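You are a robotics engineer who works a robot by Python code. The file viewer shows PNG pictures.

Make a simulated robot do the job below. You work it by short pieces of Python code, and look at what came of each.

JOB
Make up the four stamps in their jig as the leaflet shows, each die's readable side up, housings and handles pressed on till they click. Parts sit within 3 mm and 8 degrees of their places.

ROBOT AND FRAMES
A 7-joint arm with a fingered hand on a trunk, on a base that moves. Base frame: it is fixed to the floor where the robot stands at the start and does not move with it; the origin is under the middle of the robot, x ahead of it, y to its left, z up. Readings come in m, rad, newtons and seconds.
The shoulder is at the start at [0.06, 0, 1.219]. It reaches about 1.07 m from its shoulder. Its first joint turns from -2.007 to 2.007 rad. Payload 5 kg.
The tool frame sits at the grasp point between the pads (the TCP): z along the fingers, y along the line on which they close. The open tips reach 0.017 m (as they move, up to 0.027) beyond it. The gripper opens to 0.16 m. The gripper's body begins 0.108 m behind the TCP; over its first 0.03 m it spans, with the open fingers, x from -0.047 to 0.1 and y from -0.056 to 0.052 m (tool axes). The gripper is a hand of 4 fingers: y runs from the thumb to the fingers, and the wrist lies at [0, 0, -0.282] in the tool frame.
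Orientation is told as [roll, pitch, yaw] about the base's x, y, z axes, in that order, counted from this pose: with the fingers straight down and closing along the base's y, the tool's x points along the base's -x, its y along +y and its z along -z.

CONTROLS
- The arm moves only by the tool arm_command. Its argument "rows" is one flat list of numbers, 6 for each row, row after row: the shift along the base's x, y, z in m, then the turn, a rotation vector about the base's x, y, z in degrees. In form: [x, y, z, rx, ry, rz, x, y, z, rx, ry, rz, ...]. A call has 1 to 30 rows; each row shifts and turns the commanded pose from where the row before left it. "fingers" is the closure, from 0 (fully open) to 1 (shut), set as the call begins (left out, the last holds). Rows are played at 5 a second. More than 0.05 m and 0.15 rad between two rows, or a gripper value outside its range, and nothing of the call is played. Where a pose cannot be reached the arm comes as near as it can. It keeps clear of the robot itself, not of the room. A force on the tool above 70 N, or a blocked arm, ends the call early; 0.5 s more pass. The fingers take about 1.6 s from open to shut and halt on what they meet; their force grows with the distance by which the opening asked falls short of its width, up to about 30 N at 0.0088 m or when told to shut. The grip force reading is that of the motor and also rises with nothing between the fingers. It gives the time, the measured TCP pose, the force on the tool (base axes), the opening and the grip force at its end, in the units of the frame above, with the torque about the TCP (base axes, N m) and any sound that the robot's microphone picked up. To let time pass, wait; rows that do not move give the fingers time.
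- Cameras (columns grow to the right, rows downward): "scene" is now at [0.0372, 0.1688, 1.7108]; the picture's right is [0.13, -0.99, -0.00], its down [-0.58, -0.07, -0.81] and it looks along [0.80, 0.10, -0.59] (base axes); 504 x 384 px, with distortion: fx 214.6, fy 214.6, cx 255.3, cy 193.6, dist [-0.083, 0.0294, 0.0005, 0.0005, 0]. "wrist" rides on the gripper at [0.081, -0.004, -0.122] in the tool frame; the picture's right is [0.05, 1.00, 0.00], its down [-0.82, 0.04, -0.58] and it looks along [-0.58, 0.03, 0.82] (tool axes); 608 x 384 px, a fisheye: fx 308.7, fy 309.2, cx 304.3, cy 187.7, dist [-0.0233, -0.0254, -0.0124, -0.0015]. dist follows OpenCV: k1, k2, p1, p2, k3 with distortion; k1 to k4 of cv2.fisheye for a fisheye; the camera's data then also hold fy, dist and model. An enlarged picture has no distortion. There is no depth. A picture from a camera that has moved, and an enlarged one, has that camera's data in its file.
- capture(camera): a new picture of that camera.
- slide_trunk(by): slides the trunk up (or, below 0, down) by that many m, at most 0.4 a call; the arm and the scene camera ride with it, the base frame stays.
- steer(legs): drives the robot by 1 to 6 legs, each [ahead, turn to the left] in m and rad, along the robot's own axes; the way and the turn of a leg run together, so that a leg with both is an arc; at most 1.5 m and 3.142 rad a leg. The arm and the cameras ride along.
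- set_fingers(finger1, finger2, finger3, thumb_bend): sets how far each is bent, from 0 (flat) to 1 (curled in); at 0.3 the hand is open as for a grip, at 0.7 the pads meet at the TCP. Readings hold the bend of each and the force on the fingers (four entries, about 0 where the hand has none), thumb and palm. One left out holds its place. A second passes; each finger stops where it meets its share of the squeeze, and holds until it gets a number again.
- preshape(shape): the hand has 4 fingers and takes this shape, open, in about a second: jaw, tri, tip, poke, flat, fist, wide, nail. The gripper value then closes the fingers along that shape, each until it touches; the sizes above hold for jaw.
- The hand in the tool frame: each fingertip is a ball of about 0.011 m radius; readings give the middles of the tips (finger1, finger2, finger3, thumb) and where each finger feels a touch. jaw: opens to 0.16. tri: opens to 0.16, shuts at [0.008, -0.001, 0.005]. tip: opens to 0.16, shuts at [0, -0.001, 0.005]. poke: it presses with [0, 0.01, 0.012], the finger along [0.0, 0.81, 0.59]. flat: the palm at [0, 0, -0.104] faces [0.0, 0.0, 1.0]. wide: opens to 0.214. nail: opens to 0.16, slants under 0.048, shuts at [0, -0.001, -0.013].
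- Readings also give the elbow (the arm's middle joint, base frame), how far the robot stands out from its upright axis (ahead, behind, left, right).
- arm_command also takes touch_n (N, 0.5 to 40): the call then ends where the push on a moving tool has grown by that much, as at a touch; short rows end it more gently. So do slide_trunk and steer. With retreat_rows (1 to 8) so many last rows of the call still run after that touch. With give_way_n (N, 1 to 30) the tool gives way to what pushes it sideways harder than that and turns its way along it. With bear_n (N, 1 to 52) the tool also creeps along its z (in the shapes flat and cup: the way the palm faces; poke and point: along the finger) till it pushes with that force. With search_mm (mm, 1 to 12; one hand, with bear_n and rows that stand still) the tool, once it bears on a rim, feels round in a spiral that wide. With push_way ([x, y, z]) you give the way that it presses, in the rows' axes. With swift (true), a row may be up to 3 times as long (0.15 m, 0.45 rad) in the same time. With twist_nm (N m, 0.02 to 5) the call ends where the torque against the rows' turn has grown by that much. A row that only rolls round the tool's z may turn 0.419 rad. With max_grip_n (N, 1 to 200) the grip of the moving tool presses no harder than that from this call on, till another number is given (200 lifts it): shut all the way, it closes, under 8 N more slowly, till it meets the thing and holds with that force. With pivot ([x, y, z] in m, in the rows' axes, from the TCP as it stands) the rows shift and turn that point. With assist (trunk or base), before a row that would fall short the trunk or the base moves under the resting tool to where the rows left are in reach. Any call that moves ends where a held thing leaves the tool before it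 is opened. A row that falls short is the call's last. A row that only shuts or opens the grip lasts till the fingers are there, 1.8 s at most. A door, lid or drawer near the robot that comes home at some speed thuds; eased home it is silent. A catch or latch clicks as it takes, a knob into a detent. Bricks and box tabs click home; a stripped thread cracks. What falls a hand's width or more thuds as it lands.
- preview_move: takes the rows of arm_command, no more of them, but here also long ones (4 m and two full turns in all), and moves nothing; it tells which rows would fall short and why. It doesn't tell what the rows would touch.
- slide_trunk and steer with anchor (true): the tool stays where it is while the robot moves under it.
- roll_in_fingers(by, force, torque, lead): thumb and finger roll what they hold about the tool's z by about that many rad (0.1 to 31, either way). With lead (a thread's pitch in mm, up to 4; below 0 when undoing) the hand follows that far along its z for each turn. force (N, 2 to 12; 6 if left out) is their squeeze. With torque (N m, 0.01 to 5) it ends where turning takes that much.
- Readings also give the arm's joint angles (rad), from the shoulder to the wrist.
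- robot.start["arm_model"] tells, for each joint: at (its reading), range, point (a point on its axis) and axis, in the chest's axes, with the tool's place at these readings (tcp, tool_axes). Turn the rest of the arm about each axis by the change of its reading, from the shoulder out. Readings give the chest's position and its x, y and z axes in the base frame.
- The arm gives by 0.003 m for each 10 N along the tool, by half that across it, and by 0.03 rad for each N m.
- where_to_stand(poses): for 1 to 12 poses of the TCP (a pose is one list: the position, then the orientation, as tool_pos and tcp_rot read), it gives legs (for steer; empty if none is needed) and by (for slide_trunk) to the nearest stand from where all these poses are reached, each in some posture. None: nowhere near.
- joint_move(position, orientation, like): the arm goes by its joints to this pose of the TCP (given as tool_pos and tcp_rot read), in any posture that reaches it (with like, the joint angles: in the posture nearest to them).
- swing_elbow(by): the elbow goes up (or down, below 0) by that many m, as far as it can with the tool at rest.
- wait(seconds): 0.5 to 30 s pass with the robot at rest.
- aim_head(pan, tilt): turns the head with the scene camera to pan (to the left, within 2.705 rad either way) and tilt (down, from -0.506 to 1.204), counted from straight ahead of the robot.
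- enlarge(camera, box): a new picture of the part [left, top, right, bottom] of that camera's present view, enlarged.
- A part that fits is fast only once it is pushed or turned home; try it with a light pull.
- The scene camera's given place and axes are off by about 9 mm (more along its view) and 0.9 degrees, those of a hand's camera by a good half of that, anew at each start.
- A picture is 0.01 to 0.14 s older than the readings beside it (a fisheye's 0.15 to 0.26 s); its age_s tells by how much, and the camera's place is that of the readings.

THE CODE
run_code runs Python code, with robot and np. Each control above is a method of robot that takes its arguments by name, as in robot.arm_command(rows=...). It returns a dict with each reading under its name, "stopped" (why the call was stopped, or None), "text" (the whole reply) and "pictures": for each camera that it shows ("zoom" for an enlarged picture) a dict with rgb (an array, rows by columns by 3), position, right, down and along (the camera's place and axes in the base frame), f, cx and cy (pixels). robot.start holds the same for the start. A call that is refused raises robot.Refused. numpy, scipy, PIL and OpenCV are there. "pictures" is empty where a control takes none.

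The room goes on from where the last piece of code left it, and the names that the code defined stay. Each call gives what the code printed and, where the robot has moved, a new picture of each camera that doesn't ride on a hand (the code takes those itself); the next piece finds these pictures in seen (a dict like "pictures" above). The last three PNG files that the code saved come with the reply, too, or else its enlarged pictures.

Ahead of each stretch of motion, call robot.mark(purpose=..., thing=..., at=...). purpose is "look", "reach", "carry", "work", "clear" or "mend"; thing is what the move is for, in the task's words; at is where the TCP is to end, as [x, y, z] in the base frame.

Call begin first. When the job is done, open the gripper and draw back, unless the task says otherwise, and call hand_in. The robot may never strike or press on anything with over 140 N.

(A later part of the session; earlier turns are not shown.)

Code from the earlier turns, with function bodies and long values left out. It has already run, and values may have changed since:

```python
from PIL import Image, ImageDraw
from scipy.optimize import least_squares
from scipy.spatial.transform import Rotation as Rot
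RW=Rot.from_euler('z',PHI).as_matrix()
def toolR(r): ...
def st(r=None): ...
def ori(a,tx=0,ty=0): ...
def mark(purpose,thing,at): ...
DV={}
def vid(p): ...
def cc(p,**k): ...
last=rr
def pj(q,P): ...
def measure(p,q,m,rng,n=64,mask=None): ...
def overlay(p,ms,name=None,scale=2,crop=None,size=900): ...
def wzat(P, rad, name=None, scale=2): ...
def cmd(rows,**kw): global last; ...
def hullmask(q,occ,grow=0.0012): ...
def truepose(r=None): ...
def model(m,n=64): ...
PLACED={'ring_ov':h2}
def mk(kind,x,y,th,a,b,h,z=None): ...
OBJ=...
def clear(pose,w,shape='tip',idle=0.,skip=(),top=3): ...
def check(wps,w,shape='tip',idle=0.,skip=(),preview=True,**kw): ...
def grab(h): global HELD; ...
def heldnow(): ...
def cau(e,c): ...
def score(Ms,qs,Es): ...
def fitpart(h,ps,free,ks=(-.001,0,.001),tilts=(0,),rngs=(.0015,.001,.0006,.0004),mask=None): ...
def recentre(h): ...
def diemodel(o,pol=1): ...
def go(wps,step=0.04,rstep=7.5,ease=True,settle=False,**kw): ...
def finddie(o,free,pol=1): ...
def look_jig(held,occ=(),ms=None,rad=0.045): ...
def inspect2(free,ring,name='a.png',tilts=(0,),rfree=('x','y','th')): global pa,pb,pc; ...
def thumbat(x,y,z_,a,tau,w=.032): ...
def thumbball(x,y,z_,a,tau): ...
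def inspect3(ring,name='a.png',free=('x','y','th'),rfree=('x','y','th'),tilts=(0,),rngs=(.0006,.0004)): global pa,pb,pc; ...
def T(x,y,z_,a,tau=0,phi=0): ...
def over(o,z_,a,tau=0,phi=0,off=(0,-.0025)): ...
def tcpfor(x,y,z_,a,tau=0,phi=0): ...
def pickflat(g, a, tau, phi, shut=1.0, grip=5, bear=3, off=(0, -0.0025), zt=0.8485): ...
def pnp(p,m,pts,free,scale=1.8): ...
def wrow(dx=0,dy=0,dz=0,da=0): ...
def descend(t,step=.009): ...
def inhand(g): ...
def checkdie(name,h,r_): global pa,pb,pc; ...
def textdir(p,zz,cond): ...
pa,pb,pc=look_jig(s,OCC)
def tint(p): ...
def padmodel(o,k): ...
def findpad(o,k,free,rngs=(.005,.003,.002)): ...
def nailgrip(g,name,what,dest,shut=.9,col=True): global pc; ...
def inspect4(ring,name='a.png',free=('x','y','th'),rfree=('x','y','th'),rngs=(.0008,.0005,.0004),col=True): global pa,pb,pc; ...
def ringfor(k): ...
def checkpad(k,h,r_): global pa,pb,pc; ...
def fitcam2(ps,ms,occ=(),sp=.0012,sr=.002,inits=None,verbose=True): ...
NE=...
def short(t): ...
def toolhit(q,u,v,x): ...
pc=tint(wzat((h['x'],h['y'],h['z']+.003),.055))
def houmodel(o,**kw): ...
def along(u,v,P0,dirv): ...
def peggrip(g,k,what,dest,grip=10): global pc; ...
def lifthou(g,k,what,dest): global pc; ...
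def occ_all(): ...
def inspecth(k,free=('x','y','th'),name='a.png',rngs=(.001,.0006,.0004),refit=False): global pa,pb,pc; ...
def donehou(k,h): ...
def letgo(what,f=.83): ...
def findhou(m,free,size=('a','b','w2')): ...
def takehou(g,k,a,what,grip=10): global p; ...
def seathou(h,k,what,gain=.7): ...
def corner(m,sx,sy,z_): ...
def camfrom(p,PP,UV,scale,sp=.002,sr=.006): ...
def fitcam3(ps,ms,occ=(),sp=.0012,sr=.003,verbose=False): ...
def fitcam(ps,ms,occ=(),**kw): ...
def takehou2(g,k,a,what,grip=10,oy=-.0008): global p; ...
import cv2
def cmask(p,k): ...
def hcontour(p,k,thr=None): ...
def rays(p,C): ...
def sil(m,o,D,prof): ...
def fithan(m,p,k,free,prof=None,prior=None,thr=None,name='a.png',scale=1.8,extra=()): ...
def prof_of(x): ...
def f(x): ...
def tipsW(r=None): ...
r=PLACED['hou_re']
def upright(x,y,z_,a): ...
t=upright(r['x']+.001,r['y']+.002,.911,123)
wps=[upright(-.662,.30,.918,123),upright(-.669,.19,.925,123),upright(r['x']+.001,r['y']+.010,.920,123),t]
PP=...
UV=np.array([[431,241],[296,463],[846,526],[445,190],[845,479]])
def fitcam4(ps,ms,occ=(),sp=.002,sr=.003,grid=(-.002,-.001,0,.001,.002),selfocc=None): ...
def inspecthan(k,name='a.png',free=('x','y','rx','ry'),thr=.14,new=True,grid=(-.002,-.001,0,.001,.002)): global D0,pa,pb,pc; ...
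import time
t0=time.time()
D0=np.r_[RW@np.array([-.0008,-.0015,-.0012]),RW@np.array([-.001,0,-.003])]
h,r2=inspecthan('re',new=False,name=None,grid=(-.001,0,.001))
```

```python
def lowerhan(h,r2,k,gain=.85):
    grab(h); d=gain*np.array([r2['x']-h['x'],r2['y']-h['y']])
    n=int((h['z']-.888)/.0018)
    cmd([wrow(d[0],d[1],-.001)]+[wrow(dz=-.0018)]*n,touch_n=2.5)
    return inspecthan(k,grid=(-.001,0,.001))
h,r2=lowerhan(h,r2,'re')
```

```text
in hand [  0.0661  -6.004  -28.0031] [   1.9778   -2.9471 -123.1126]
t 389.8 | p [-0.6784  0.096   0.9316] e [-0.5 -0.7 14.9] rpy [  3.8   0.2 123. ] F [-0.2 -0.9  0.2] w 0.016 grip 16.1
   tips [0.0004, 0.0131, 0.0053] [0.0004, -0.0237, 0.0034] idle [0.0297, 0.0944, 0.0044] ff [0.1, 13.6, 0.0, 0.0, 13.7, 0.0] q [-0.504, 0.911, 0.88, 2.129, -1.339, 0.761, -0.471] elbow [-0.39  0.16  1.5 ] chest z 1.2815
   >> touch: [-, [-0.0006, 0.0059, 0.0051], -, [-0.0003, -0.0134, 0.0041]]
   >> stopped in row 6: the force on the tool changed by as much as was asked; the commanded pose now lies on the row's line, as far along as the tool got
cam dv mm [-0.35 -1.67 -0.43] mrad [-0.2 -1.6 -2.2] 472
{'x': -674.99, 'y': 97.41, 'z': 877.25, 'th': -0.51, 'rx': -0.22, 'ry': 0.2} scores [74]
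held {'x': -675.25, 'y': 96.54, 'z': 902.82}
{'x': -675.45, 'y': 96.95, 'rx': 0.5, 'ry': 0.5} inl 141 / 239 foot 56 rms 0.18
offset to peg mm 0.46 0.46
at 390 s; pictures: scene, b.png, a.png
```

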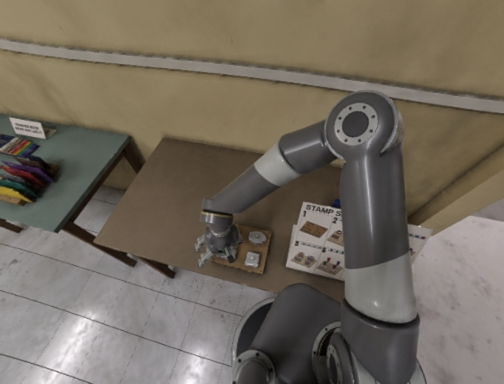

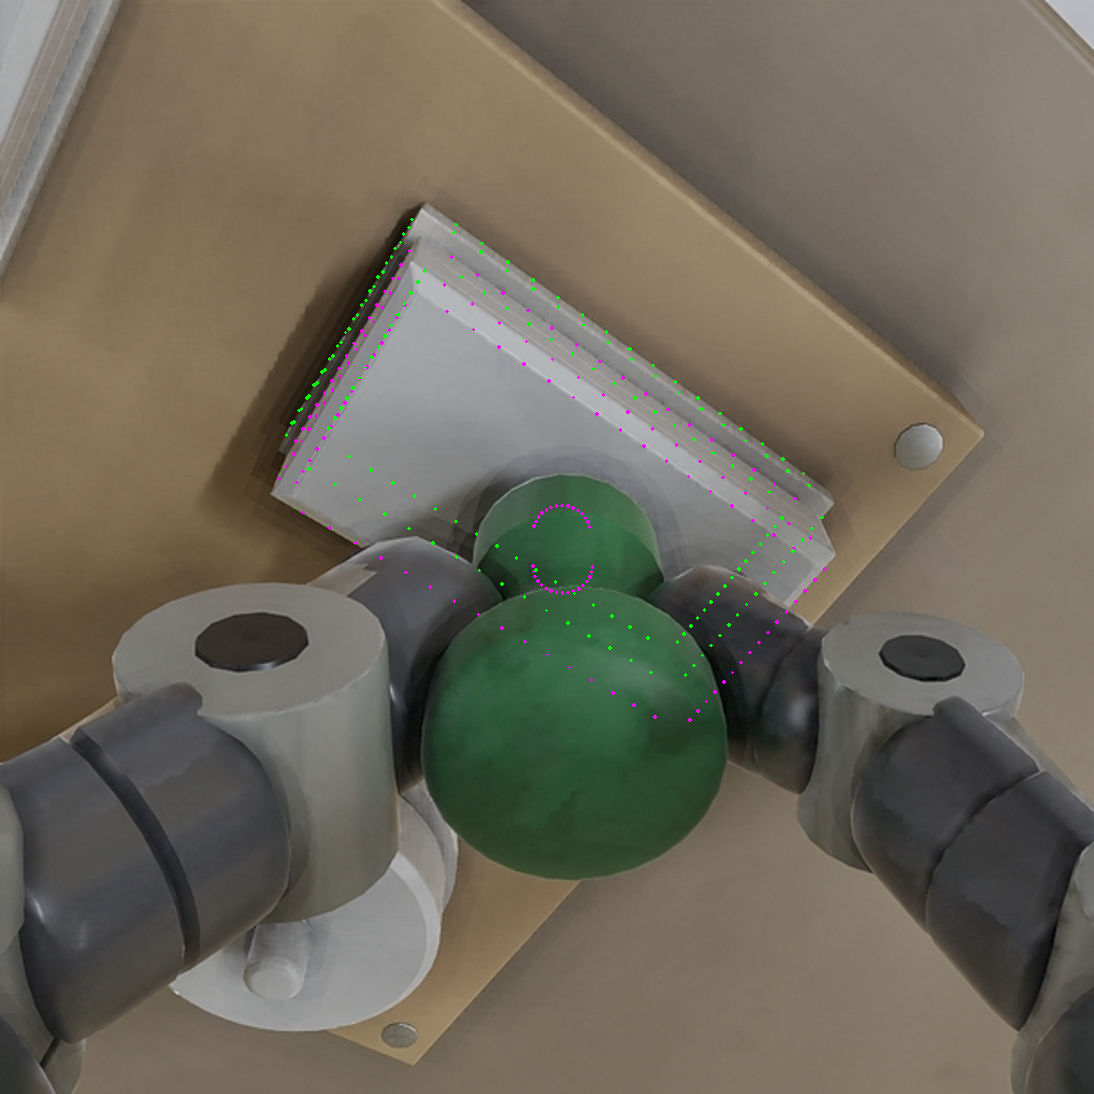

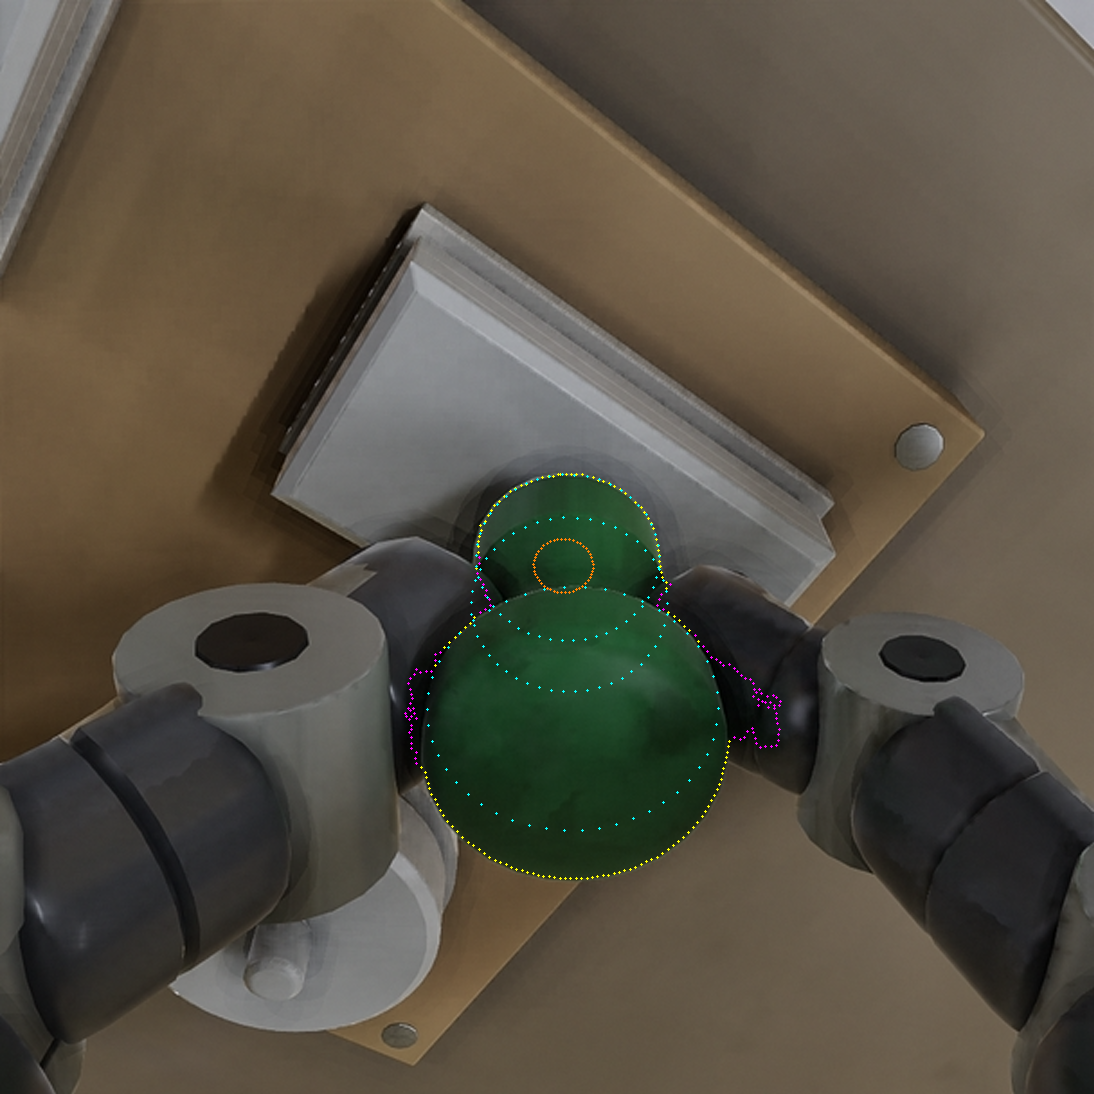

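```python
grab(h); mark('work','green handle',(r['x'],r['y'],.921))
cmd([wrow(.0003,.0005,-.0005)]+[wrow(dz=-.0015)]*9,touch_n=6)
h,r2=inspecthan('re',grid=(-.001,0,.001))
```

```text
in hand [  0.5228  -6.064  -27.9972] [   2.7601   -2.5172 -123.0932]
t 392.6 | p [-0.678   0.0968  0.9201] e [0.2 0.6 2.5] rpy [  3.9   0.2 123. ] F [-0.5 -0.5  2.5] w 0.0156 grip 15.7
   tips [-0.0005, 0.0133, 0.0062] [0.0004, -0.0237, 0.0034] idle [0.0297, 0.0944, 0.0044] ff [0.0, 14.1, 0.1, 0.0, 14.3, 0.0] q [-0.522, 0.932, 0.855, 2.119, -1.36, 0.744, -0.454] elbow [-0.4   0.17  1.49] chest z 1.2815
   >> touch: [-, [-0.0001, 0.0058, 0.0057], -, [0.0005, -0.0139, 0.004]]
   >> heard: snap
   >> stopped in row 10: the force on the tool changed by as much as was asked; the commanded pose now lies on the row's line, as far along as the tool got
cam dv mm [-0.9  -0.99 -0.05] mrad [-1.8 -0.  -2.5] 508
{'x': -674.96, 'y': 97.37, 'z': 877.25, 'th': -0.57, 'rx': -0.22, 'ry': 0.2} scores [67]
held {'x': -675.66, 'y': 98.37, 'z': 891.69}
{'x': -675.78, 'y': 97.95, 'rx': -0.24, 'ry': 0.22} inl 146 / 234 foot 59 rms 0.2
offset to peg mm 0.82 -0.58
at 393 s; pictures: scene, b.png, a.png
```

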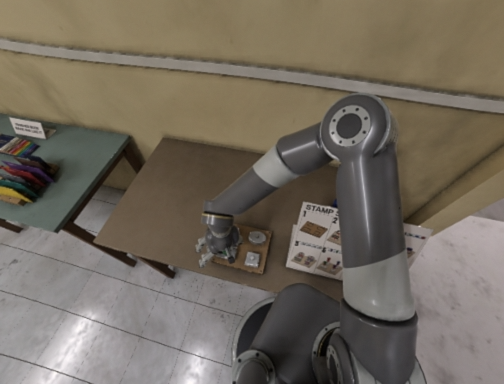

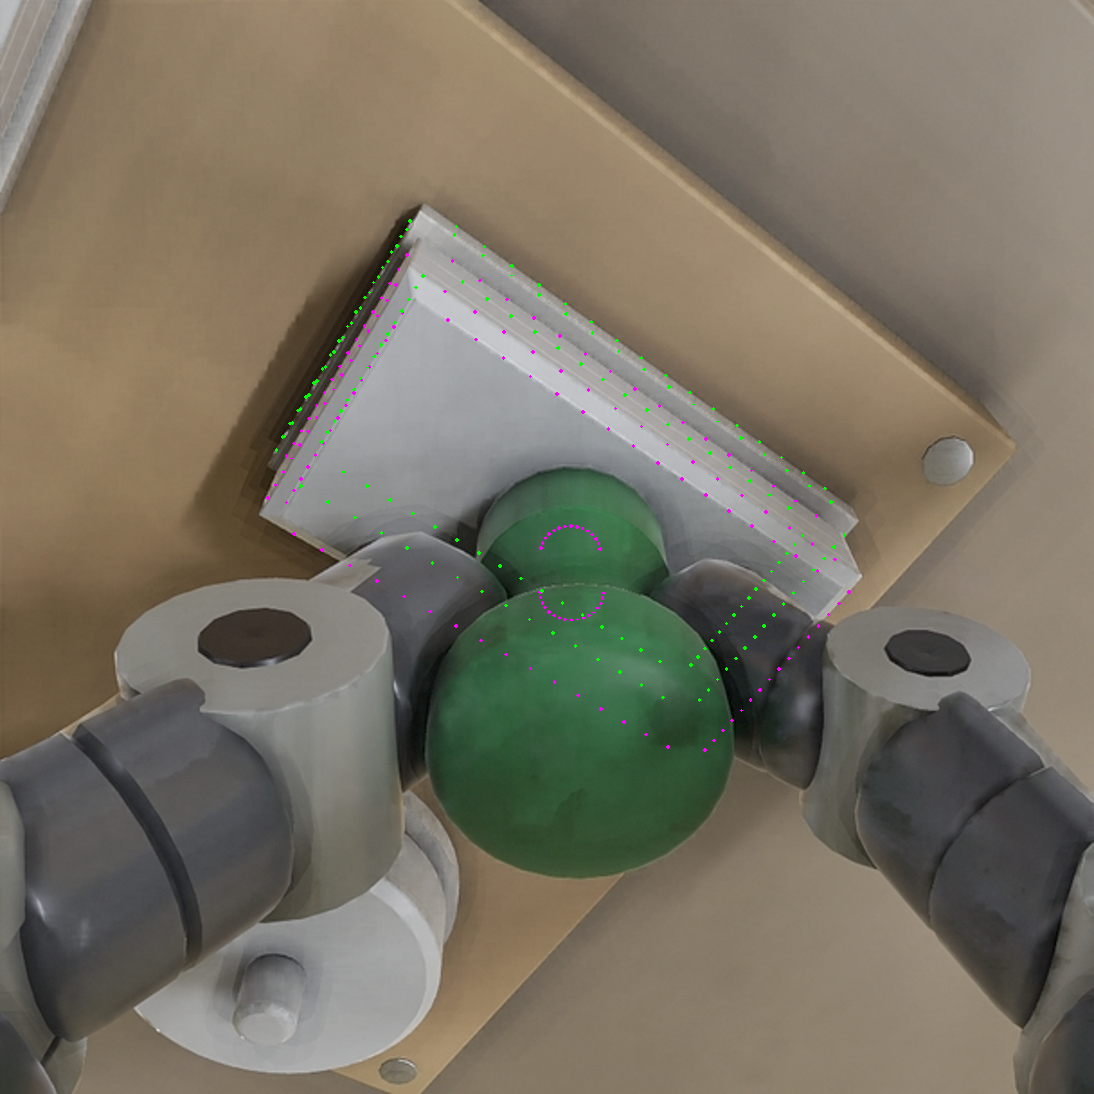

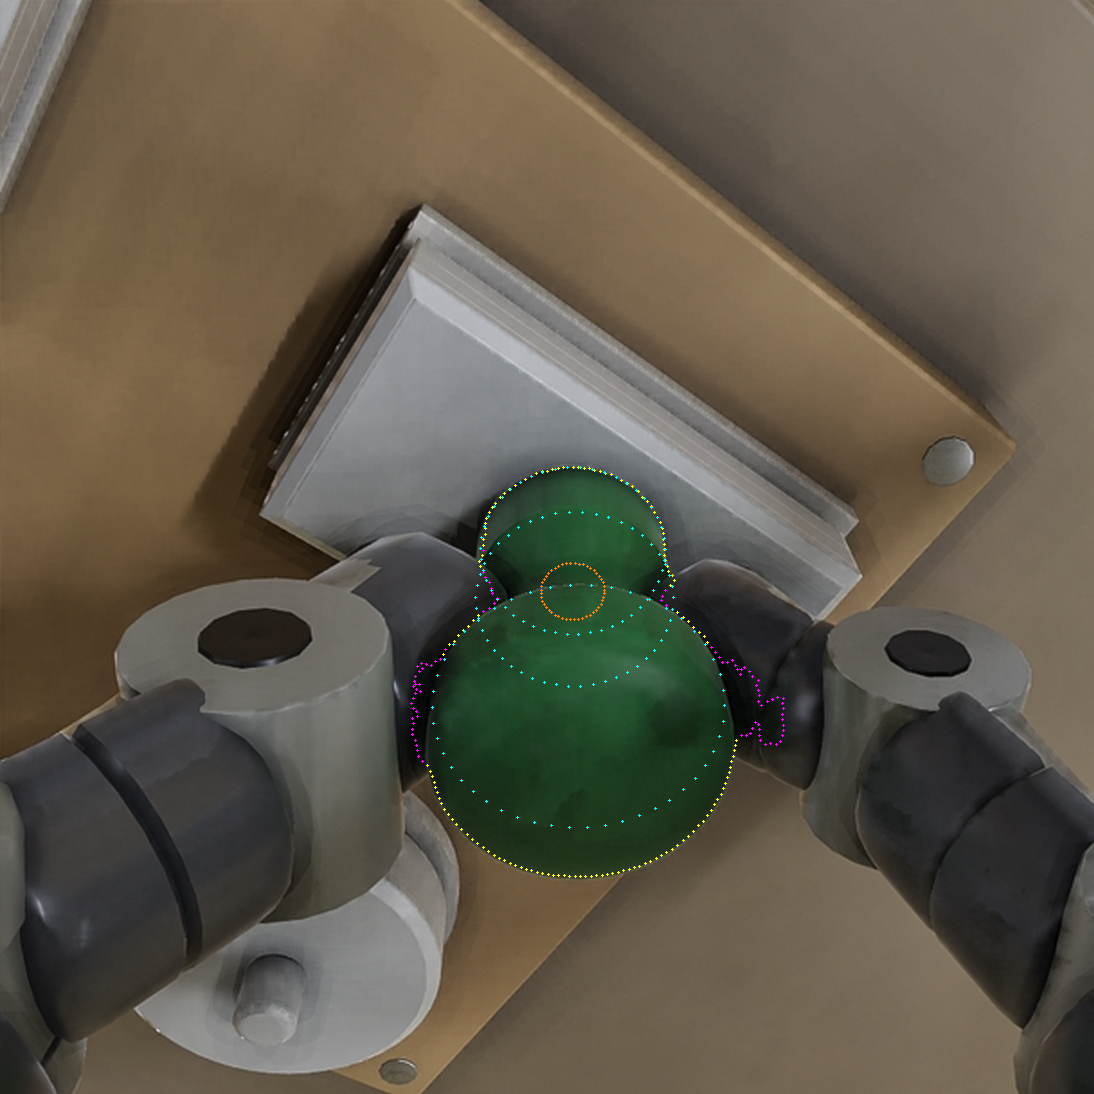

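```python
pc0=pc; dv0=DV[vid(pc)].copy(); grab(h); h0=dict(h)
cmd([wrow(dz=.0018),wrow(dz=.0018),[0]*6,[0]*6])
def samebox(p0): return wzat((heldnow()['x'],heldnow()['y'],heldnow()['z']+.010),.06)
pc1=samebox(pc0)
A=cv2.resize(pc0['rgb'][80:400,120:520],None,fx=1.8,fy=1.8,interpolation=cv2.INTER_CUBIC); B_=cv2.resize(pc1['rgb'][80:400,120:520],None,fx=1.8,fy=1.8,interpolation=cv2.INTER_CUBIC)
Image.fromarray(np.hstack([A,B_])).save('a.png')
```

```text
in hand [  0.2385  -5.7349 -28.0212] [   2.1522   -2.9074 -123.1119]
t 393.4 | p [-0.6783  0.0965  0.9235] e [-1.  -0.8 -0.3] rpy [  3.9   0.2 123. ] F [ 0.3 -0.7 -1.5] w 0.0155 grip 16.0
   tips [-0.0005, 0.0133, 0.0062] [0.0004, -0.0237, 0.0034] idle [0.0297, 0.0944, 0.0044] ff [0.1, 13.2, 0.0, 0.1, 13.5, 0.0] q [-0.518, 0.925, 0.86, 2.122, -1.353, 0.747, -0.457] elbow [-0.4   0.16  1.49] chest z 1.2815
   >> mean force: [-0.24, 0.18, -0.6]
   >> touch: [-, [0.0005, 0.0053, 0.0054], -, [-0.0005, -0.0135, 0.0041]]
at 393 s; pictures: scene, a.png
```

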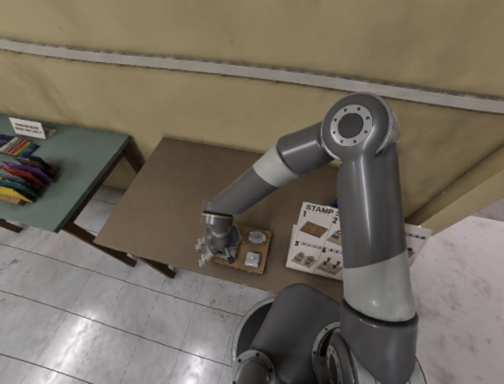

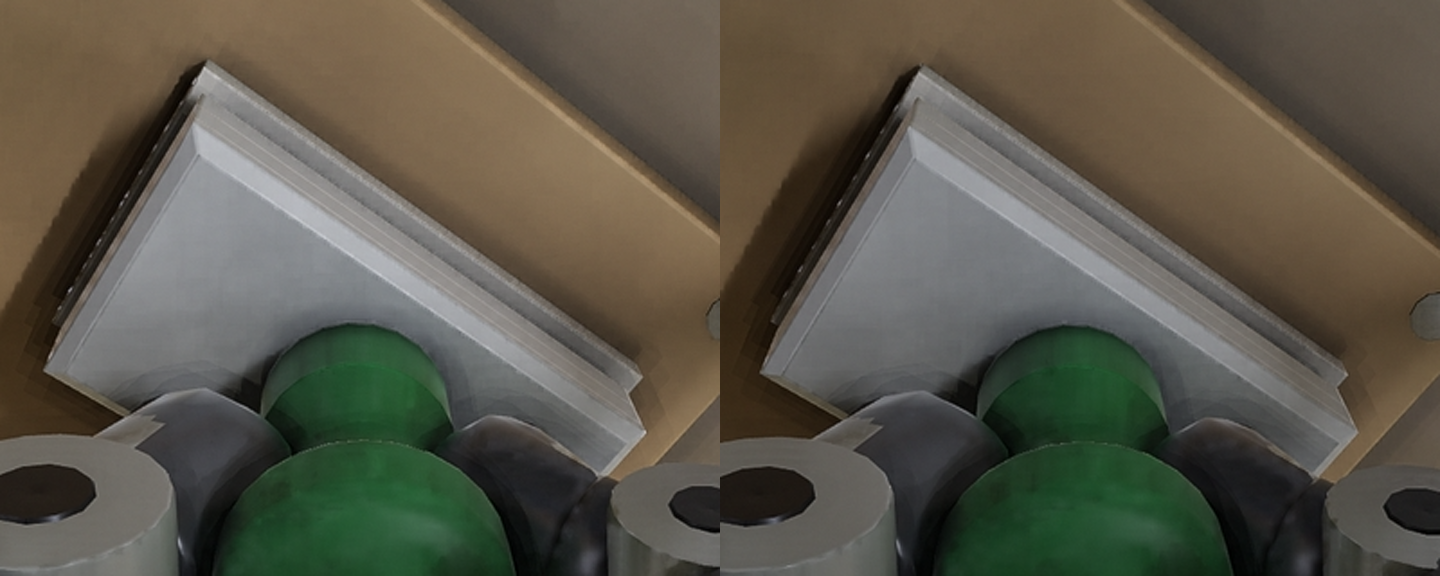

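```python
pc1=samebox(pc0); pb1=wzat((r['x'],r['y'],.89),.10); hn=heldnow()
occ=[dict(kind='e',x=hn['x'],y=hn['y'],z=hn['z'],th=0,a=.028,b=0,h=.03,rx=0.,ry=0.),dict(kind='e',x=hn['x'],y=hn['y'],z=hn['z']+.03,th=0,a=.036,b=0,h=.022,rx=0.,ry=0.)]
fitcam4([pc1,pb1],NE+[PLACED['hou_'+q_] for q_ in ('sq','ov','ro')],occ,selfocc=occ_all(),grid=(-.001,0,.001))
print('tcp now',truepose()[0])
for dz in (0,.0025):
    r3=fitpart(dict(r,z=r['z']+dz),[pc1],['x','y','z','th'],ks=(0,),rngs=(.0008,.0006,.0004))
h1,_=fithan(heldnow(),pc1,'re',['x','y','z','rx','ry'],thr=.14,name=None)
print('before'); r0=fitpart(r,[pc0],['x','y','z','th'],ks=(0,),rngs=(.0008,.0006,.0004)); _=fithan(h0,pc0,'re',['x','y','z','rx','ry'],thr=.14,name=None)
A=cv2.resize(pc0['rgb'][80:400,120:520],None,fx=1.8,fy=1.8,interpolation=cv2.INTER_CUBIC); B_=cv2.resize(pc1['rgb'][80:400,120:520],None,fx=1.8,fy=1.8,interpolation=cv2.INTER_CUBIC)
Image.fromarray(np.hstack([A,B_])).save('a.png')
```

```text
cam dv mm [-0.84 -1.75  0.07] mrad [-2.4  1.  -2.5] 350
tcp now [-0.6791  0.0948  0.9236]
{'x': -674.78, 'y': 96.05, 'z': 881.75, 'th': -0.48, 'rx': -0.22, 'ry': 0.2} scores [68]
{'x': -674.77, 'y': 96.06, 'z': 881.74, 'th': -0.48, 'rx': -0.22, 'ry': 0.2} scores [68]
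{'x': -675.41, 'y': 96.58, 'z': 896.38, 'rx': 0.63, 'ry': 0.34} inl 143 / 224 foot 56 rms 0.17
before
{'x': -674.94, 'y': 97.24, 'z': 877.74, 'th': -0.57, 'rx': -0.22, 'ry': 0.2} scores [68]
{'x': -675.45, 'y': 97.55, 'z': 893.1, 'rx': 0.52, 'ry': 0.79} inl 141 / 234 foot 54 rms 0.18
at 393 s; pictures: a.png
```

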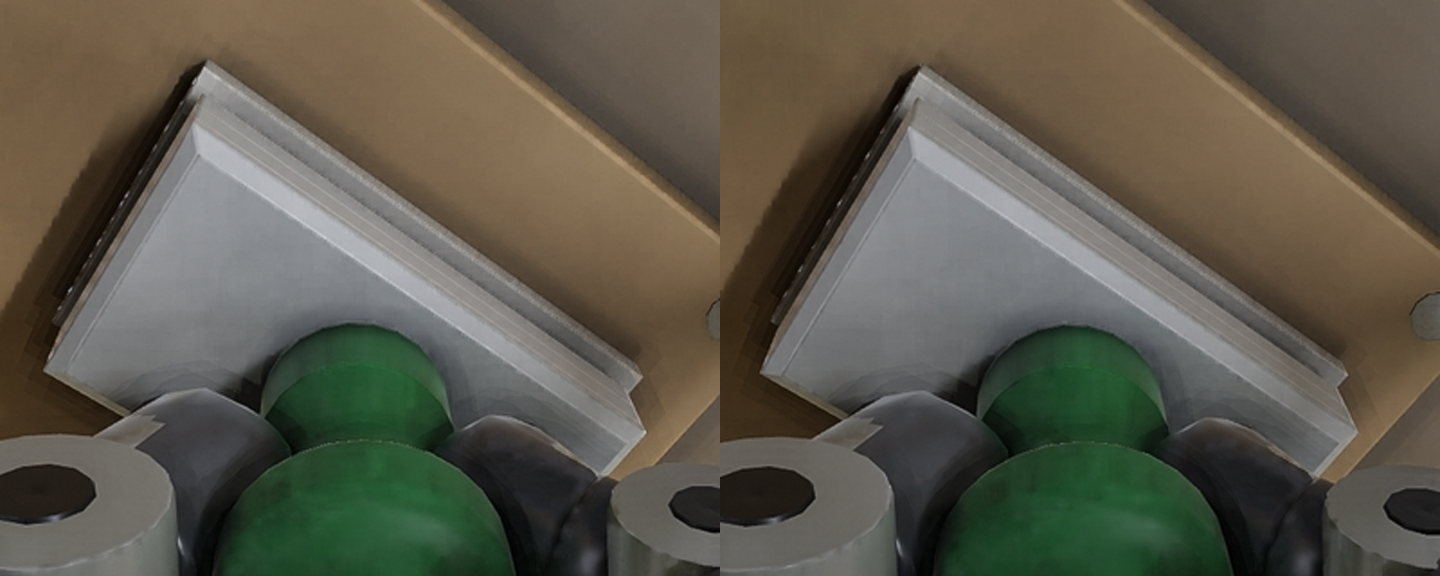

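```python
grab(h1)
cmd([wrow(0,.0007,-.001)]+[wrow(dz=-.0012)]*5,touch_n=3)
h,r2=inspecthan('re',grid=(-.001,0,.001),free=('x','y','z','rx','ry'),name=None)
r3=fitpart(r,[pc],['x','y','z','th','rx','ry'],ks=(0,),rngs=(.0008,.0006,.0004))
```

```text
in hand [ -0.3745  -6.0043 -26.8825] [   3.0817   -2.8597 -123.1072]
t 394.9 | p [-0.678   0.0972  0.9207] e [ 1.3 -0.1  4.2] rpy [  3.9   0.2 123. ] F [-0.2 -0.6  2.2] w 0.0159 grip 16.0
   tips [-0.0005, 0.0133, 0.0062] [0.0004, -0.0237, 0.0034] idle [0.0297, 0.0944, 0.0044] ff [0.0, 13.7, 0.1, 0.1, 14.0, 0.0] q [-0.522, 0.93, 0.853, 2.119, -1.358, 0.742, -0.454] elbow [-0.4   0.16  1.49] chest z 1.2815
   >> touch: [-, [-0.0003, 0.0058, 0.005], -, [-0.0001, -0.0132, 0.0042]]
   >> stopped in row 5: the force on the tool changed by as much as was asked; the commanded pose now lies on the row's line, as far along as the tool got
cam dv mm [-0.94 -1.36 -0.3 ] mrad [-1.5  0.3 -2.4] 520
{'x': -674.96, 'y': 97.42, 'z': 877.25, 'th': -0.54, 'rx': -0.22, 'ry': 0.2} scores [66]
held {'x': -675.21, 'y': 97.64, 'z': 893.13}
{'x': -675.39, 'y': 97.6, 'z': 893.14, 'rx': 0.51, 'ry': 0.53} inl 141 / 231 foot 54 rms 0.17
offset to peg mm 0.43 -0.19
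{'x': -674.94, 'y': 97.1, 'z': 878.27, 'th': -0.47, 'rx': -0.39, 'ry': 0.55} scores [59]
at 395 s; pictures: scene, b.png
```

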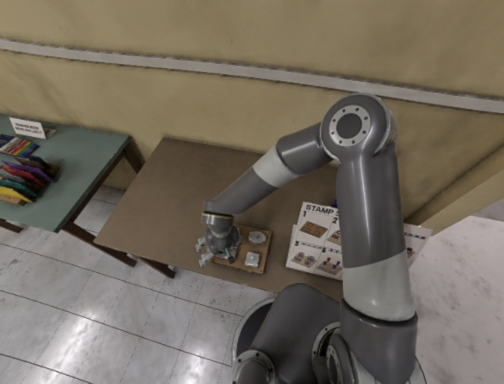

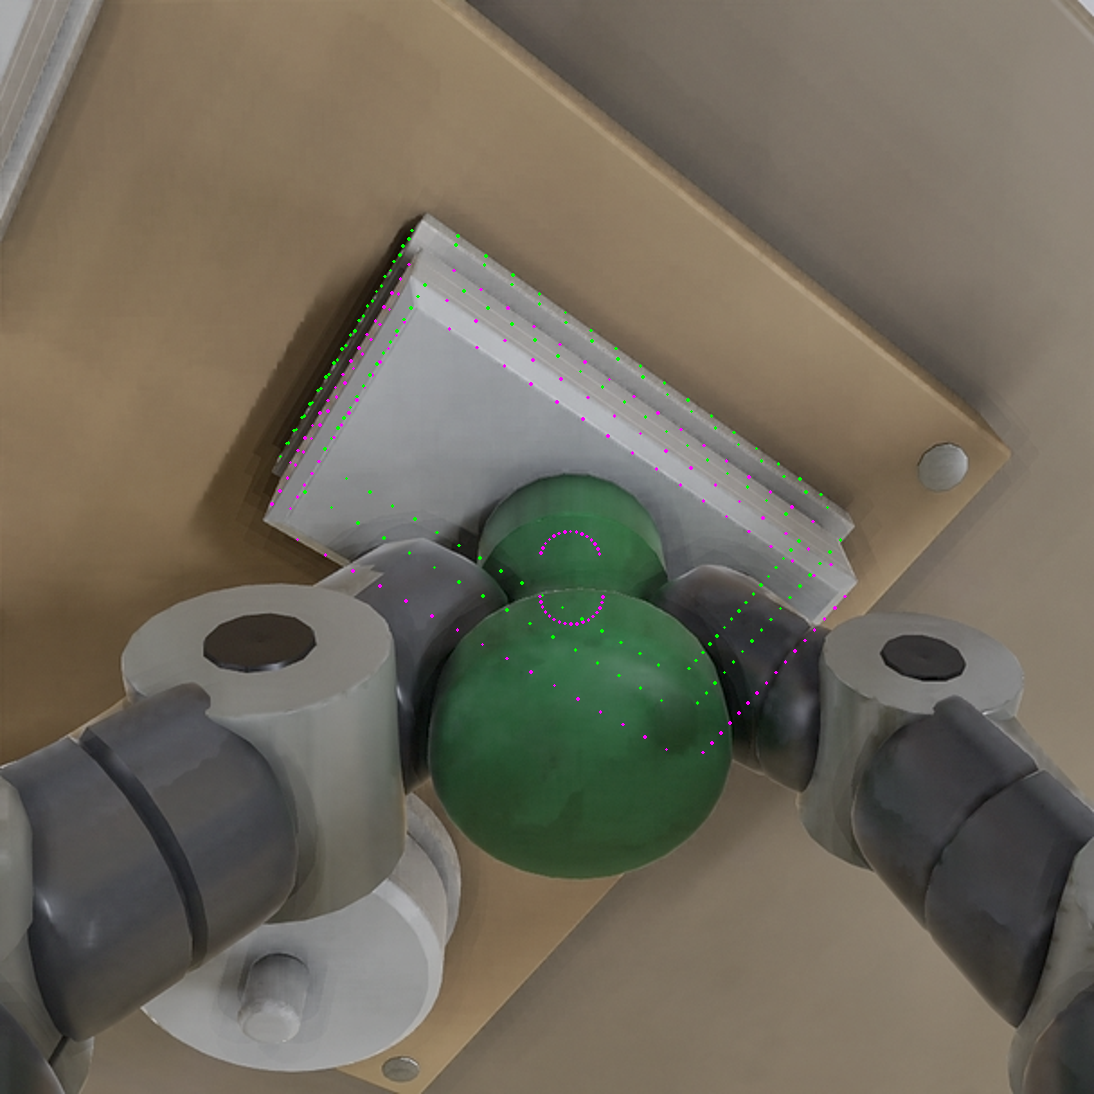

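```python
def donehan(k,h):
    r=PLACED['hou_'+k]; PLACED['han_'+k]=dict(h); OBJ.pop('dpeg_'+k,None); OBJ['on_'+k]=mk('e',r['x'],r['y'],0,.033,0,.051,.893)
donehan('re',h)
hs=OBJ['han_sq']
for a in (80,95,110,125,140): print(a,clear(T(hs['x'],hs['y'],.8805,a,0),.055,'tip',0,('han_sq',),3),clear(T(hs['x'],hs['y'],.8805,a,0),.016,'tip',1,('han_sq',),2))
r=PLACED['hou_sq']
for a in (135,150,165,180): print(a,clear(T(r['x'],r['y'],.92,a,3.8),.055,'tip',0,('dpeg_sq','done_sq','ring_sq'),3),clear(T(r['x'],r['y'],.92,a,3.8),.016,'tip',1,('dpeg_sq','done_sq','ring_sq'),2))
```

```text
80 [(17.0, 'wall', 'body'), (94.3, 'han_ov', 'cam'), (229.9, 'leaf', 'cam')] [(17.0, 'wall', 'body'), (94.3, 'han_ov', 'cam')]
95 [(16.2, 'wall', 'body'), (97.9, 'han_ov', 'cam'), (228.9, 'leaf', 'cam')] [(16.2, 'wall', 'body'), (96.0, 'han_ov', 'idle')]
110 [(19.7, 'wall', 'body'), (75.4, 'han_ov', 'idle'), (209.2, 'leaf', 'idle')] [(19.7, 'wall', 'body'), (72.2, 'han_ov', 'idle')]
125 [(27.2, 'wall', 'body'), (46.8, 'han_ov', 'idle'), (184.4, 'leaf', 'idle')] [(27.2, 'wall', 'body'), (48.2, 'han_ov', 'idle')]
140 [(15.7, 'han_ov', 'idle'), (32.7, 'wall', 'thumb'), (166.1, 'leaf', 'idle')] [(27.8, 'han_ov', 'idle'), (36.4, 'wall', 'body')]
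135 [(25.9, 'nest_sq', 'thumb'), (29.0, 'on_re', 'idle'), (30.9, 'jig', 'thumb')] [(20.2, 'on_re', 'idle'), (27.2, 'nest_sq', 'thumb')]
150 [(26.6, 'nest_sq', 'thumb'), (27.8, 'done_ov', 'thumb'), (30.9, 'jig', 'thumb')] [(27.2, 'nest_sq', 'thumb'), (32.2, 'jig', 'thumb')]
165 [(23.0, 'done_ov', 'thumb'), (27.5, 'nest_sq', 'thumb'), (30.9, 'jig', 'thumb')] [(27.2, 'nest_sq', 'thumb'), (32.2, 'jig', 'thumb')]
180 [(21.2, 'done_ov', 'thumb'), (27.8, 'nest_sq', 'thumb'), (30.5, 'ring_ov', 'thumb')] [(27.2, 'nest_sq', 'thumb'), (32.2, 'jig', 'thumb')]
at 395 s; pictures: none, as the robot has not moved
```

```python
def dropgo(what,f=.65):
    p0=st()[0]; mark('clear',what,(p0[0],p0[1],.97))
    cmd([wrow(dz=.0004),wrow(dz=.0003),wrow(dz=.001),wrow(dz=.006),wrow(dz=.014),wrow(dz=.018)],fingers=f)
dropgo('green handle')
t=over(hs,.925,120,0,0,off=(0,-.004))
wps=[T(-.665,.125,.978,123,2),T(-.58,.31,.975,122,0),T(-.44,.50,.96,121,0),T(-.29,.572,.945,120,0),t]
check(wps,.056,'tip',0,step=.045)
```

```text
t 397.6 | p [-0.6778  0.0972  0.9597] e [ 1.1  0.  -1.3] rpy [  3.9   0.2 123. ] F [-0.2 -0.   0.3] w 0.0558 grip 0.2
   tips [-0.0005, 0.0374, 0.0058] [-0.0003, -0.0408, 0.0036] idle [0.0301, 0.1226, -0.0116] ff [0.1, 0.0, 0.0, 0.0, 0.0, 0.0] q [-0.466, 0.859, 0.934, 2.142, -1.274, 0.796, -0.534] elbow [-0.38  0.15  1.52] chest z 1.2815
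18 rows; [('on_re', (9.1, 'thumb', [-0.678, 0.097, 0.96, 123.019])), ('han_sq', (12.7, 'thumb', [-0.235, 0.58, 0.929, 120.0])), ('wall', (26.3, 'body', [-0.225, 0.581, 0.925, 120.0])), ('done_re', (46.5, 'thumb', [-0.678, 0.097, 0.96, 123.019]))]
every row is in reach
at 398 s; pictures: scene
```

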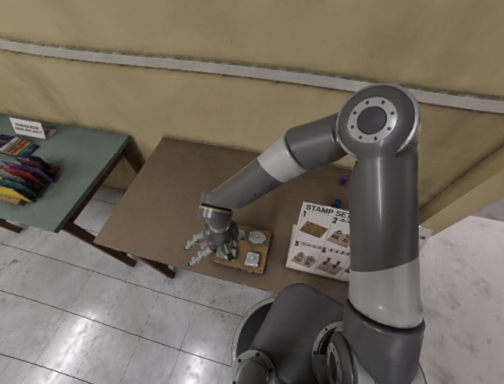

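```python
t=over(hs,.932,120,0,0,off=(0,-.004)); wps[-1]=t; wps[-2]=T(-.29,.572,.95,120,0)
mark('reach','purple handle',(t[0],t[1],.8805))
go(wps,step=.045,settle=True)
p=wzat((hs['x'],hs['y'],.875),.045); s=cmask(p,'sq'); print(np.percentile(s,[5,50,80,90,97]))
hm,(d,zz,C)=fithan(dict(x=hs['x'],y=hs['y'],z=.8512,rx=0.,ry=0.),p,'sq',['x','y','z'],thr=.12)
for z0,z1 in ((0,.002),(.002,.014),(.038,.042),(.042,.0455),(.0455,.048)):
    s_=(zz>=z0)&(zz<z1); print(z0,s_.sum(),(np.median(d[s_])*1e3).round(2) if s_.any() else '')
```

```text
t 401.9 | p [-0.2248  0.5804  0.9319] e [ 0.1 -1.4 -0.2] rpy [ -0.   0. 120.] F [-0.1  0.  -0.3] w 0.0558 grip 0.1
   tips [-0.0005, 0.0374, 0.0058] [-0.0003, -0.0408, 0.0036] idle [0.0306, 0.1249, -0.0146] ff [0.0, 0.0, 0.0, 0.0, 0.1, 0.0] q [0.096, 1.316, 0.73, 0.911, -1.169, 1.349, -2.264] elbow [-0.17  0.21  1.35] chest z 1.282
   >> mean force: [-0.39, -0.15, 0.02]
[-0.2405 -0.168  -0.1289  0.6126  0.8176]
{'x': -220.12, 'y': 586.27, 'z': 850.48} inl 241 / 241 foot 80 rms 0.11
0 63 -0.02
0.002 17 0.2
0.038 44 0.03
0.042 7 0.08
0.0455 110 -0.02
at 402 s; pictures: scene, a.png
```

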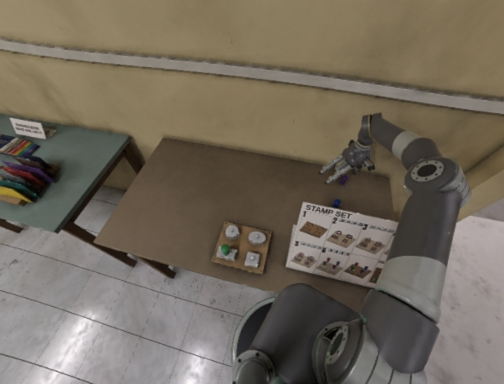

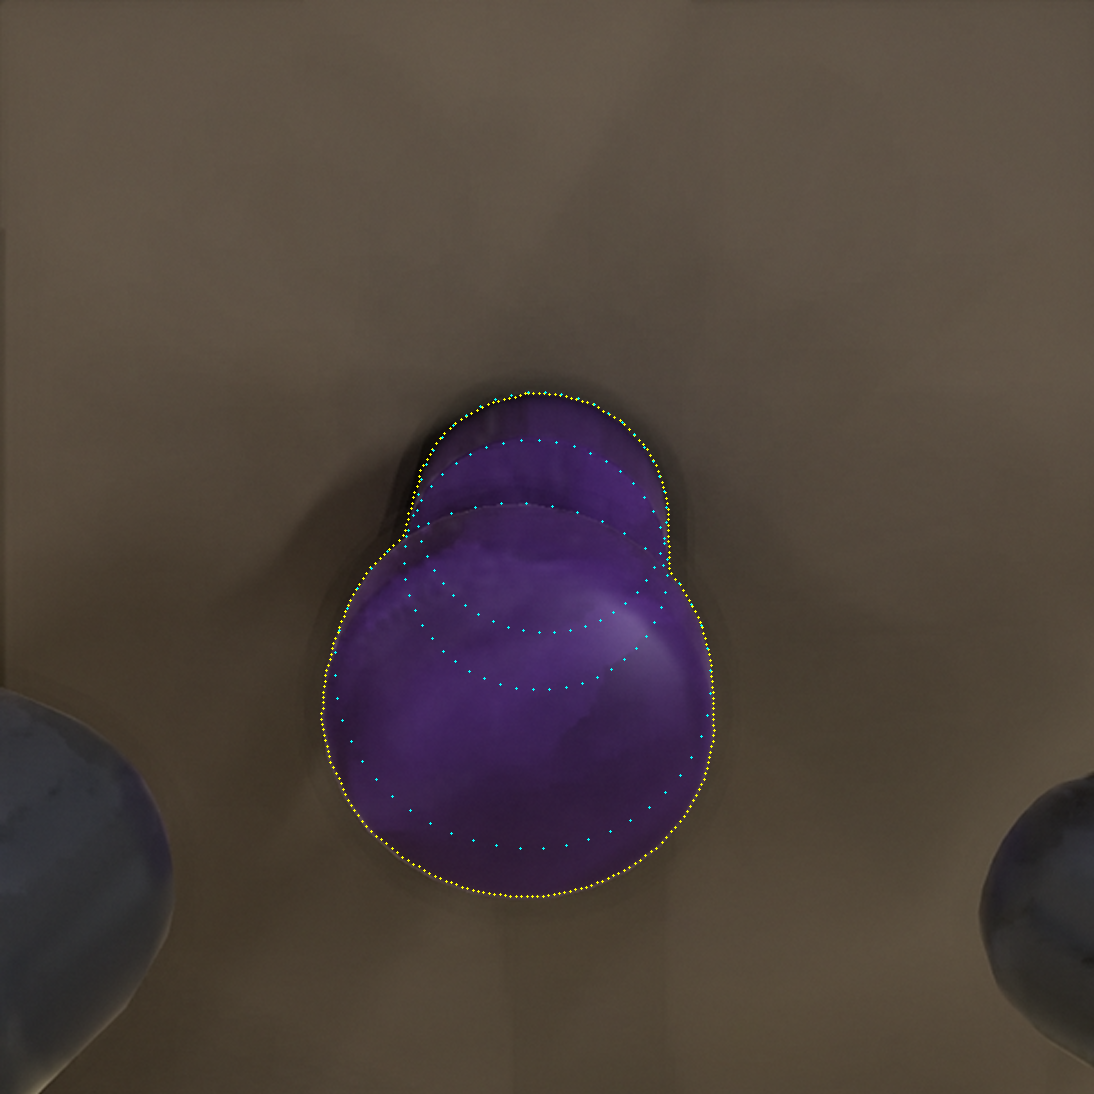

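```python
THR={'re':.14,'sq':.2,'ov':.3,'ro':.4}
def takehan(hm,k,a,what,oy=-.003,zg=.8800):
    global p
    t=over(hm,zg,a,0,0,off=(0,oy))
    go([(t[0],t[1],.912)+t[3:],t],step=.014,settle=True,fingers=.72)
    p=wzat((hm['x'],hm['y'],.875),.05)
    hm2,_=fithan(hm,p,k,['x','y','z'],prior={'z':1.},thr=THR[k]); o=inhand(dict(hm2,th=0))
    if abs(o[0])>3.5 or abs(o[1]-oy*1e3)>4: print('OFF'); return None
    t=over(hm2,zg,a,0,0,off=(0,oy)); d=.8*(np.array(t[:2])-st()[0][:2])
    cmd([wrow(d[0],d[1],0)]+[[0]*6]*3,fingers=1.0,max_grip_n=7)
    p=wzat((hm['x'],hm['y'],.875),.05)
    hm3,_=fithan(hm2,p,k,['x','y','z','rx','ry'],prior={'z':.7},thr=THR[k]); o=inhand(dict(hm3,th=0))
    ff=last['finger forces']
    if not(ff[1]>.7 and ff[4]>.7) or abs(o[0])>2.5 or np.hypot(hm3['rx'],hm3['ry'])>5: print('BAD GRIP'); return None
    return lifthan(hm3,k,what)
def lifthan(hm3,k,what):
    global p
    r=PLACED['hou_'+k]; grab(dict(hm3,th=0)); OBJ.pop('han_'+k,None)
    mark('carry',what,(r['x'],r['y'],.921))
    cmd([[0]*6,wrow(dz=.002),wrow(dz=.006),wrow(dz=.010),wrow(dz=.010),wrow(dz=.005),[0]*6],fingers=1.0,max_grip_n=16)
    hn=heldnow(); p=wzat((hn['x'],hn['y'],hn['z']+.024),.05)
    h,_=fithan(hn,p,k,['x','y','z','rx','ry'],prior={'z':2.},thr=THR[k]); inhand(h); grab(h); return h
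h=takehan(hm,'sq',120,'purple handle')
```

```text
t 403.4 | p [-0.2224  0.5848  0.8797] e [ 1.1  0.  -0.8] rpy [ -0.   0. 120.] F [-0.4 -0.1  0. ] w 0.0446 grip 0.1
   tips [-0.001, 0.0326, 0.0069] [0.0006, -0.035, 0.0043] idle [0.0306, 0.1249, -0.0146] ff [0.0, 0.0, 0.0, 0.0, 0.1, 0.0] q [0.063, 1.422, 0.703, 0.81, -1.164, 1.312, -2.283] elbow [-0.19  0.22  1.31] chest z 1.2821
   >> mean force: [-0.22, 0.09, -0.14]
{'x': -221.01, 'y': 585.15, 'z': 849.9} inl 219 / 225 foot 82 rms 0.15
part in hand [ -0.3533  -1.3622 -29.8146] turn -119.99951767473777
t 404.7 | p [-0.2233  0.5842  0.8796] e [ 0.3  1.4 -0.4] rpy [ -0.   0. 120.] F [-0.1  0.7  0.2] w 0.0148 grip 3.1
   tips [0.0002, 0.0191, 0.0067] [-0.0002, -0.0214, 0.0045] idle [0.0306, 0.1249, -0.0146] ff [0.1, 1.5, 0.1, 0.2, 1.4, 0.0] q [0.061, 1.421, 0.705, 0.812, -1.164, 1.311, -2.279] elbow [-0.19  0.22  1.31] chest z 1.2821
   >> mean force: [0.04, -0.14, 0.3]
   >> touch: [-, [0.0012, 0.0092, 0.007], -, [0.0006, -0.0107, 0.0008]]
{'x': -221.09, 'y': 584.88, 'z': 850.68, 'rx': 1.36, 'ry': -0.53} inl 168 / 281 foot 78 rms 0.17
part in hand [ -0.5183  -2.2167 -28.9266] turn -119.99912844054921
in hand [ -0.5183  -2.2167 -28.9266] [   1.382    -0.4965 -120.0057]
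t 406.3 | p [-0.2234  0.5839  0.9129] e [-0.5 -1.7  1.1] rpy [ -0.    0.1 120. ] F [-0.1  0.2  0.8] w 0.0154 grip 16.3
   tips [-0.0004, 0.0166, 0.0059] [-0.0002, -0.0193, 0.0028] idle [0.03, 0.0962, 0.0042] ff [0.0, 14.0, 0.0, 0.1, 14.0, 0.0] q [0.075, 1.353, 0.705, 0.866, -1.15, 1.333, -2.278] elbow [-0.18  0.22  1.34] chest z 1.282
   >> touch: [-, [0.0007, 0.0092, 0.0047], -, [0.0005, -0.0103, 0.0037]]
{'x': -221.08, 'y': 584.39, 'z': 885.3, 'rx': 2.76, 'ry': -1.8} inl 167 / 268 foot 70 rms 0.16
part in hand [ -0.6612  -2.2604 -27.5536] turn -119.99891861149978
in hand [ -0.6612  -2.2604 -27.5536] [   2.791    -1.752  -120.0434]
at 406 s; pictures: scene, a.png
```

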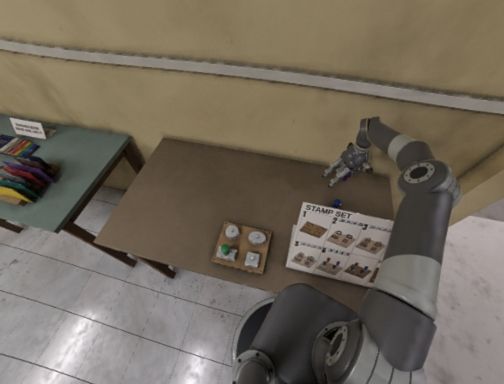

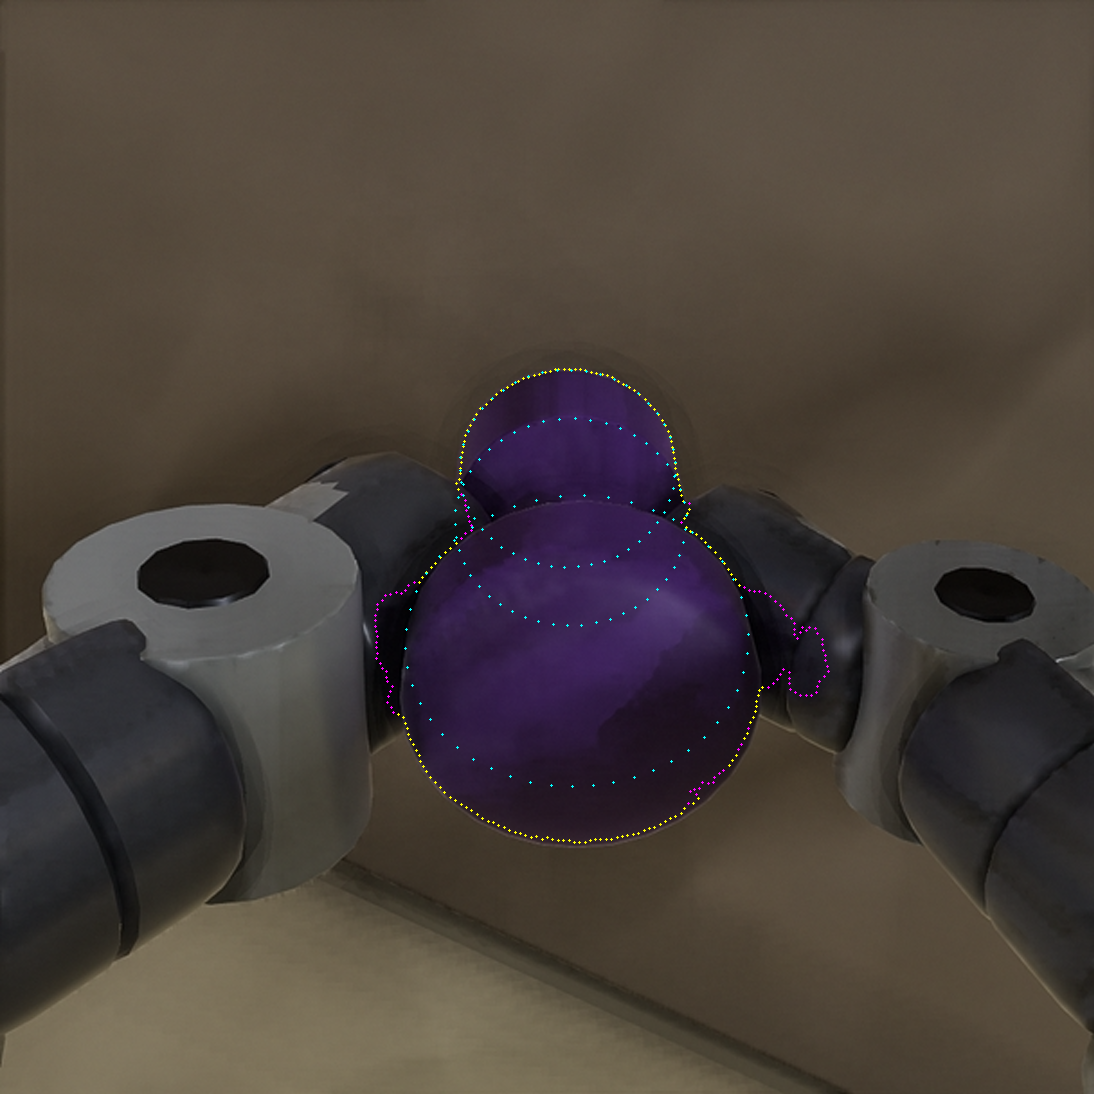

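```python
THR['sq']=.1
h,_=fithan(heldnow(),p,'sq',['x','y','z','rx','ry'],prior={'z':2.},thr=THR['sq'],name=None); inhand(h); grab(h)
r=PLACED['hou_sq']; A_=165
t=upright(r['x'],r['y']+.002,.911,A_); print(t)
wps=[upright(-.29,.565,.915,122),upright(-.44,.50,.928,130),upright(-.56,.34,.930,148),upright(-.572,.19,.927,162),upright(r['x'],r['y']+.010,.921,A_),t]
check(wps,.016,'tip',1,step=.04)
```

```text
{'x': -220.39, 'y': 583.06, 'z': 889.26, 'rx': 4.99, 'ry': 0.08} inl 170 / 356 foot 68 rms 0.22
part in hand [ -2.168   -2.1883 -23.5951] turn -119.99891861149978
in hand [ -2.168   -2.1883 -23.5951] [   5.0231    0.1341 -119.9953]
(np.float64(-0.5725085411415883), np.float64(0.09716922176869772), np.float64(0.9344288278560924), 165, np.float64(-3.4569778158119524), np.float64(-3.64670445490226))
20 rows; [('on_re', (12.6, 'idle', [-0.576, 0.191, 0.95, 161.907])), ('dpeg_sq', (15.1, 'thumb', [-0.573, 0.097, 0.934, 165.0])), ('wall', (21.9, 'body', [-0.239, 0.581, 0.92, 120.349])), ('done_sq', (23.1, 'thumb', [-0.573, 0.097, 0.934, 165.0]))]
every row is in reach
at 406 s; pictures: scene
```

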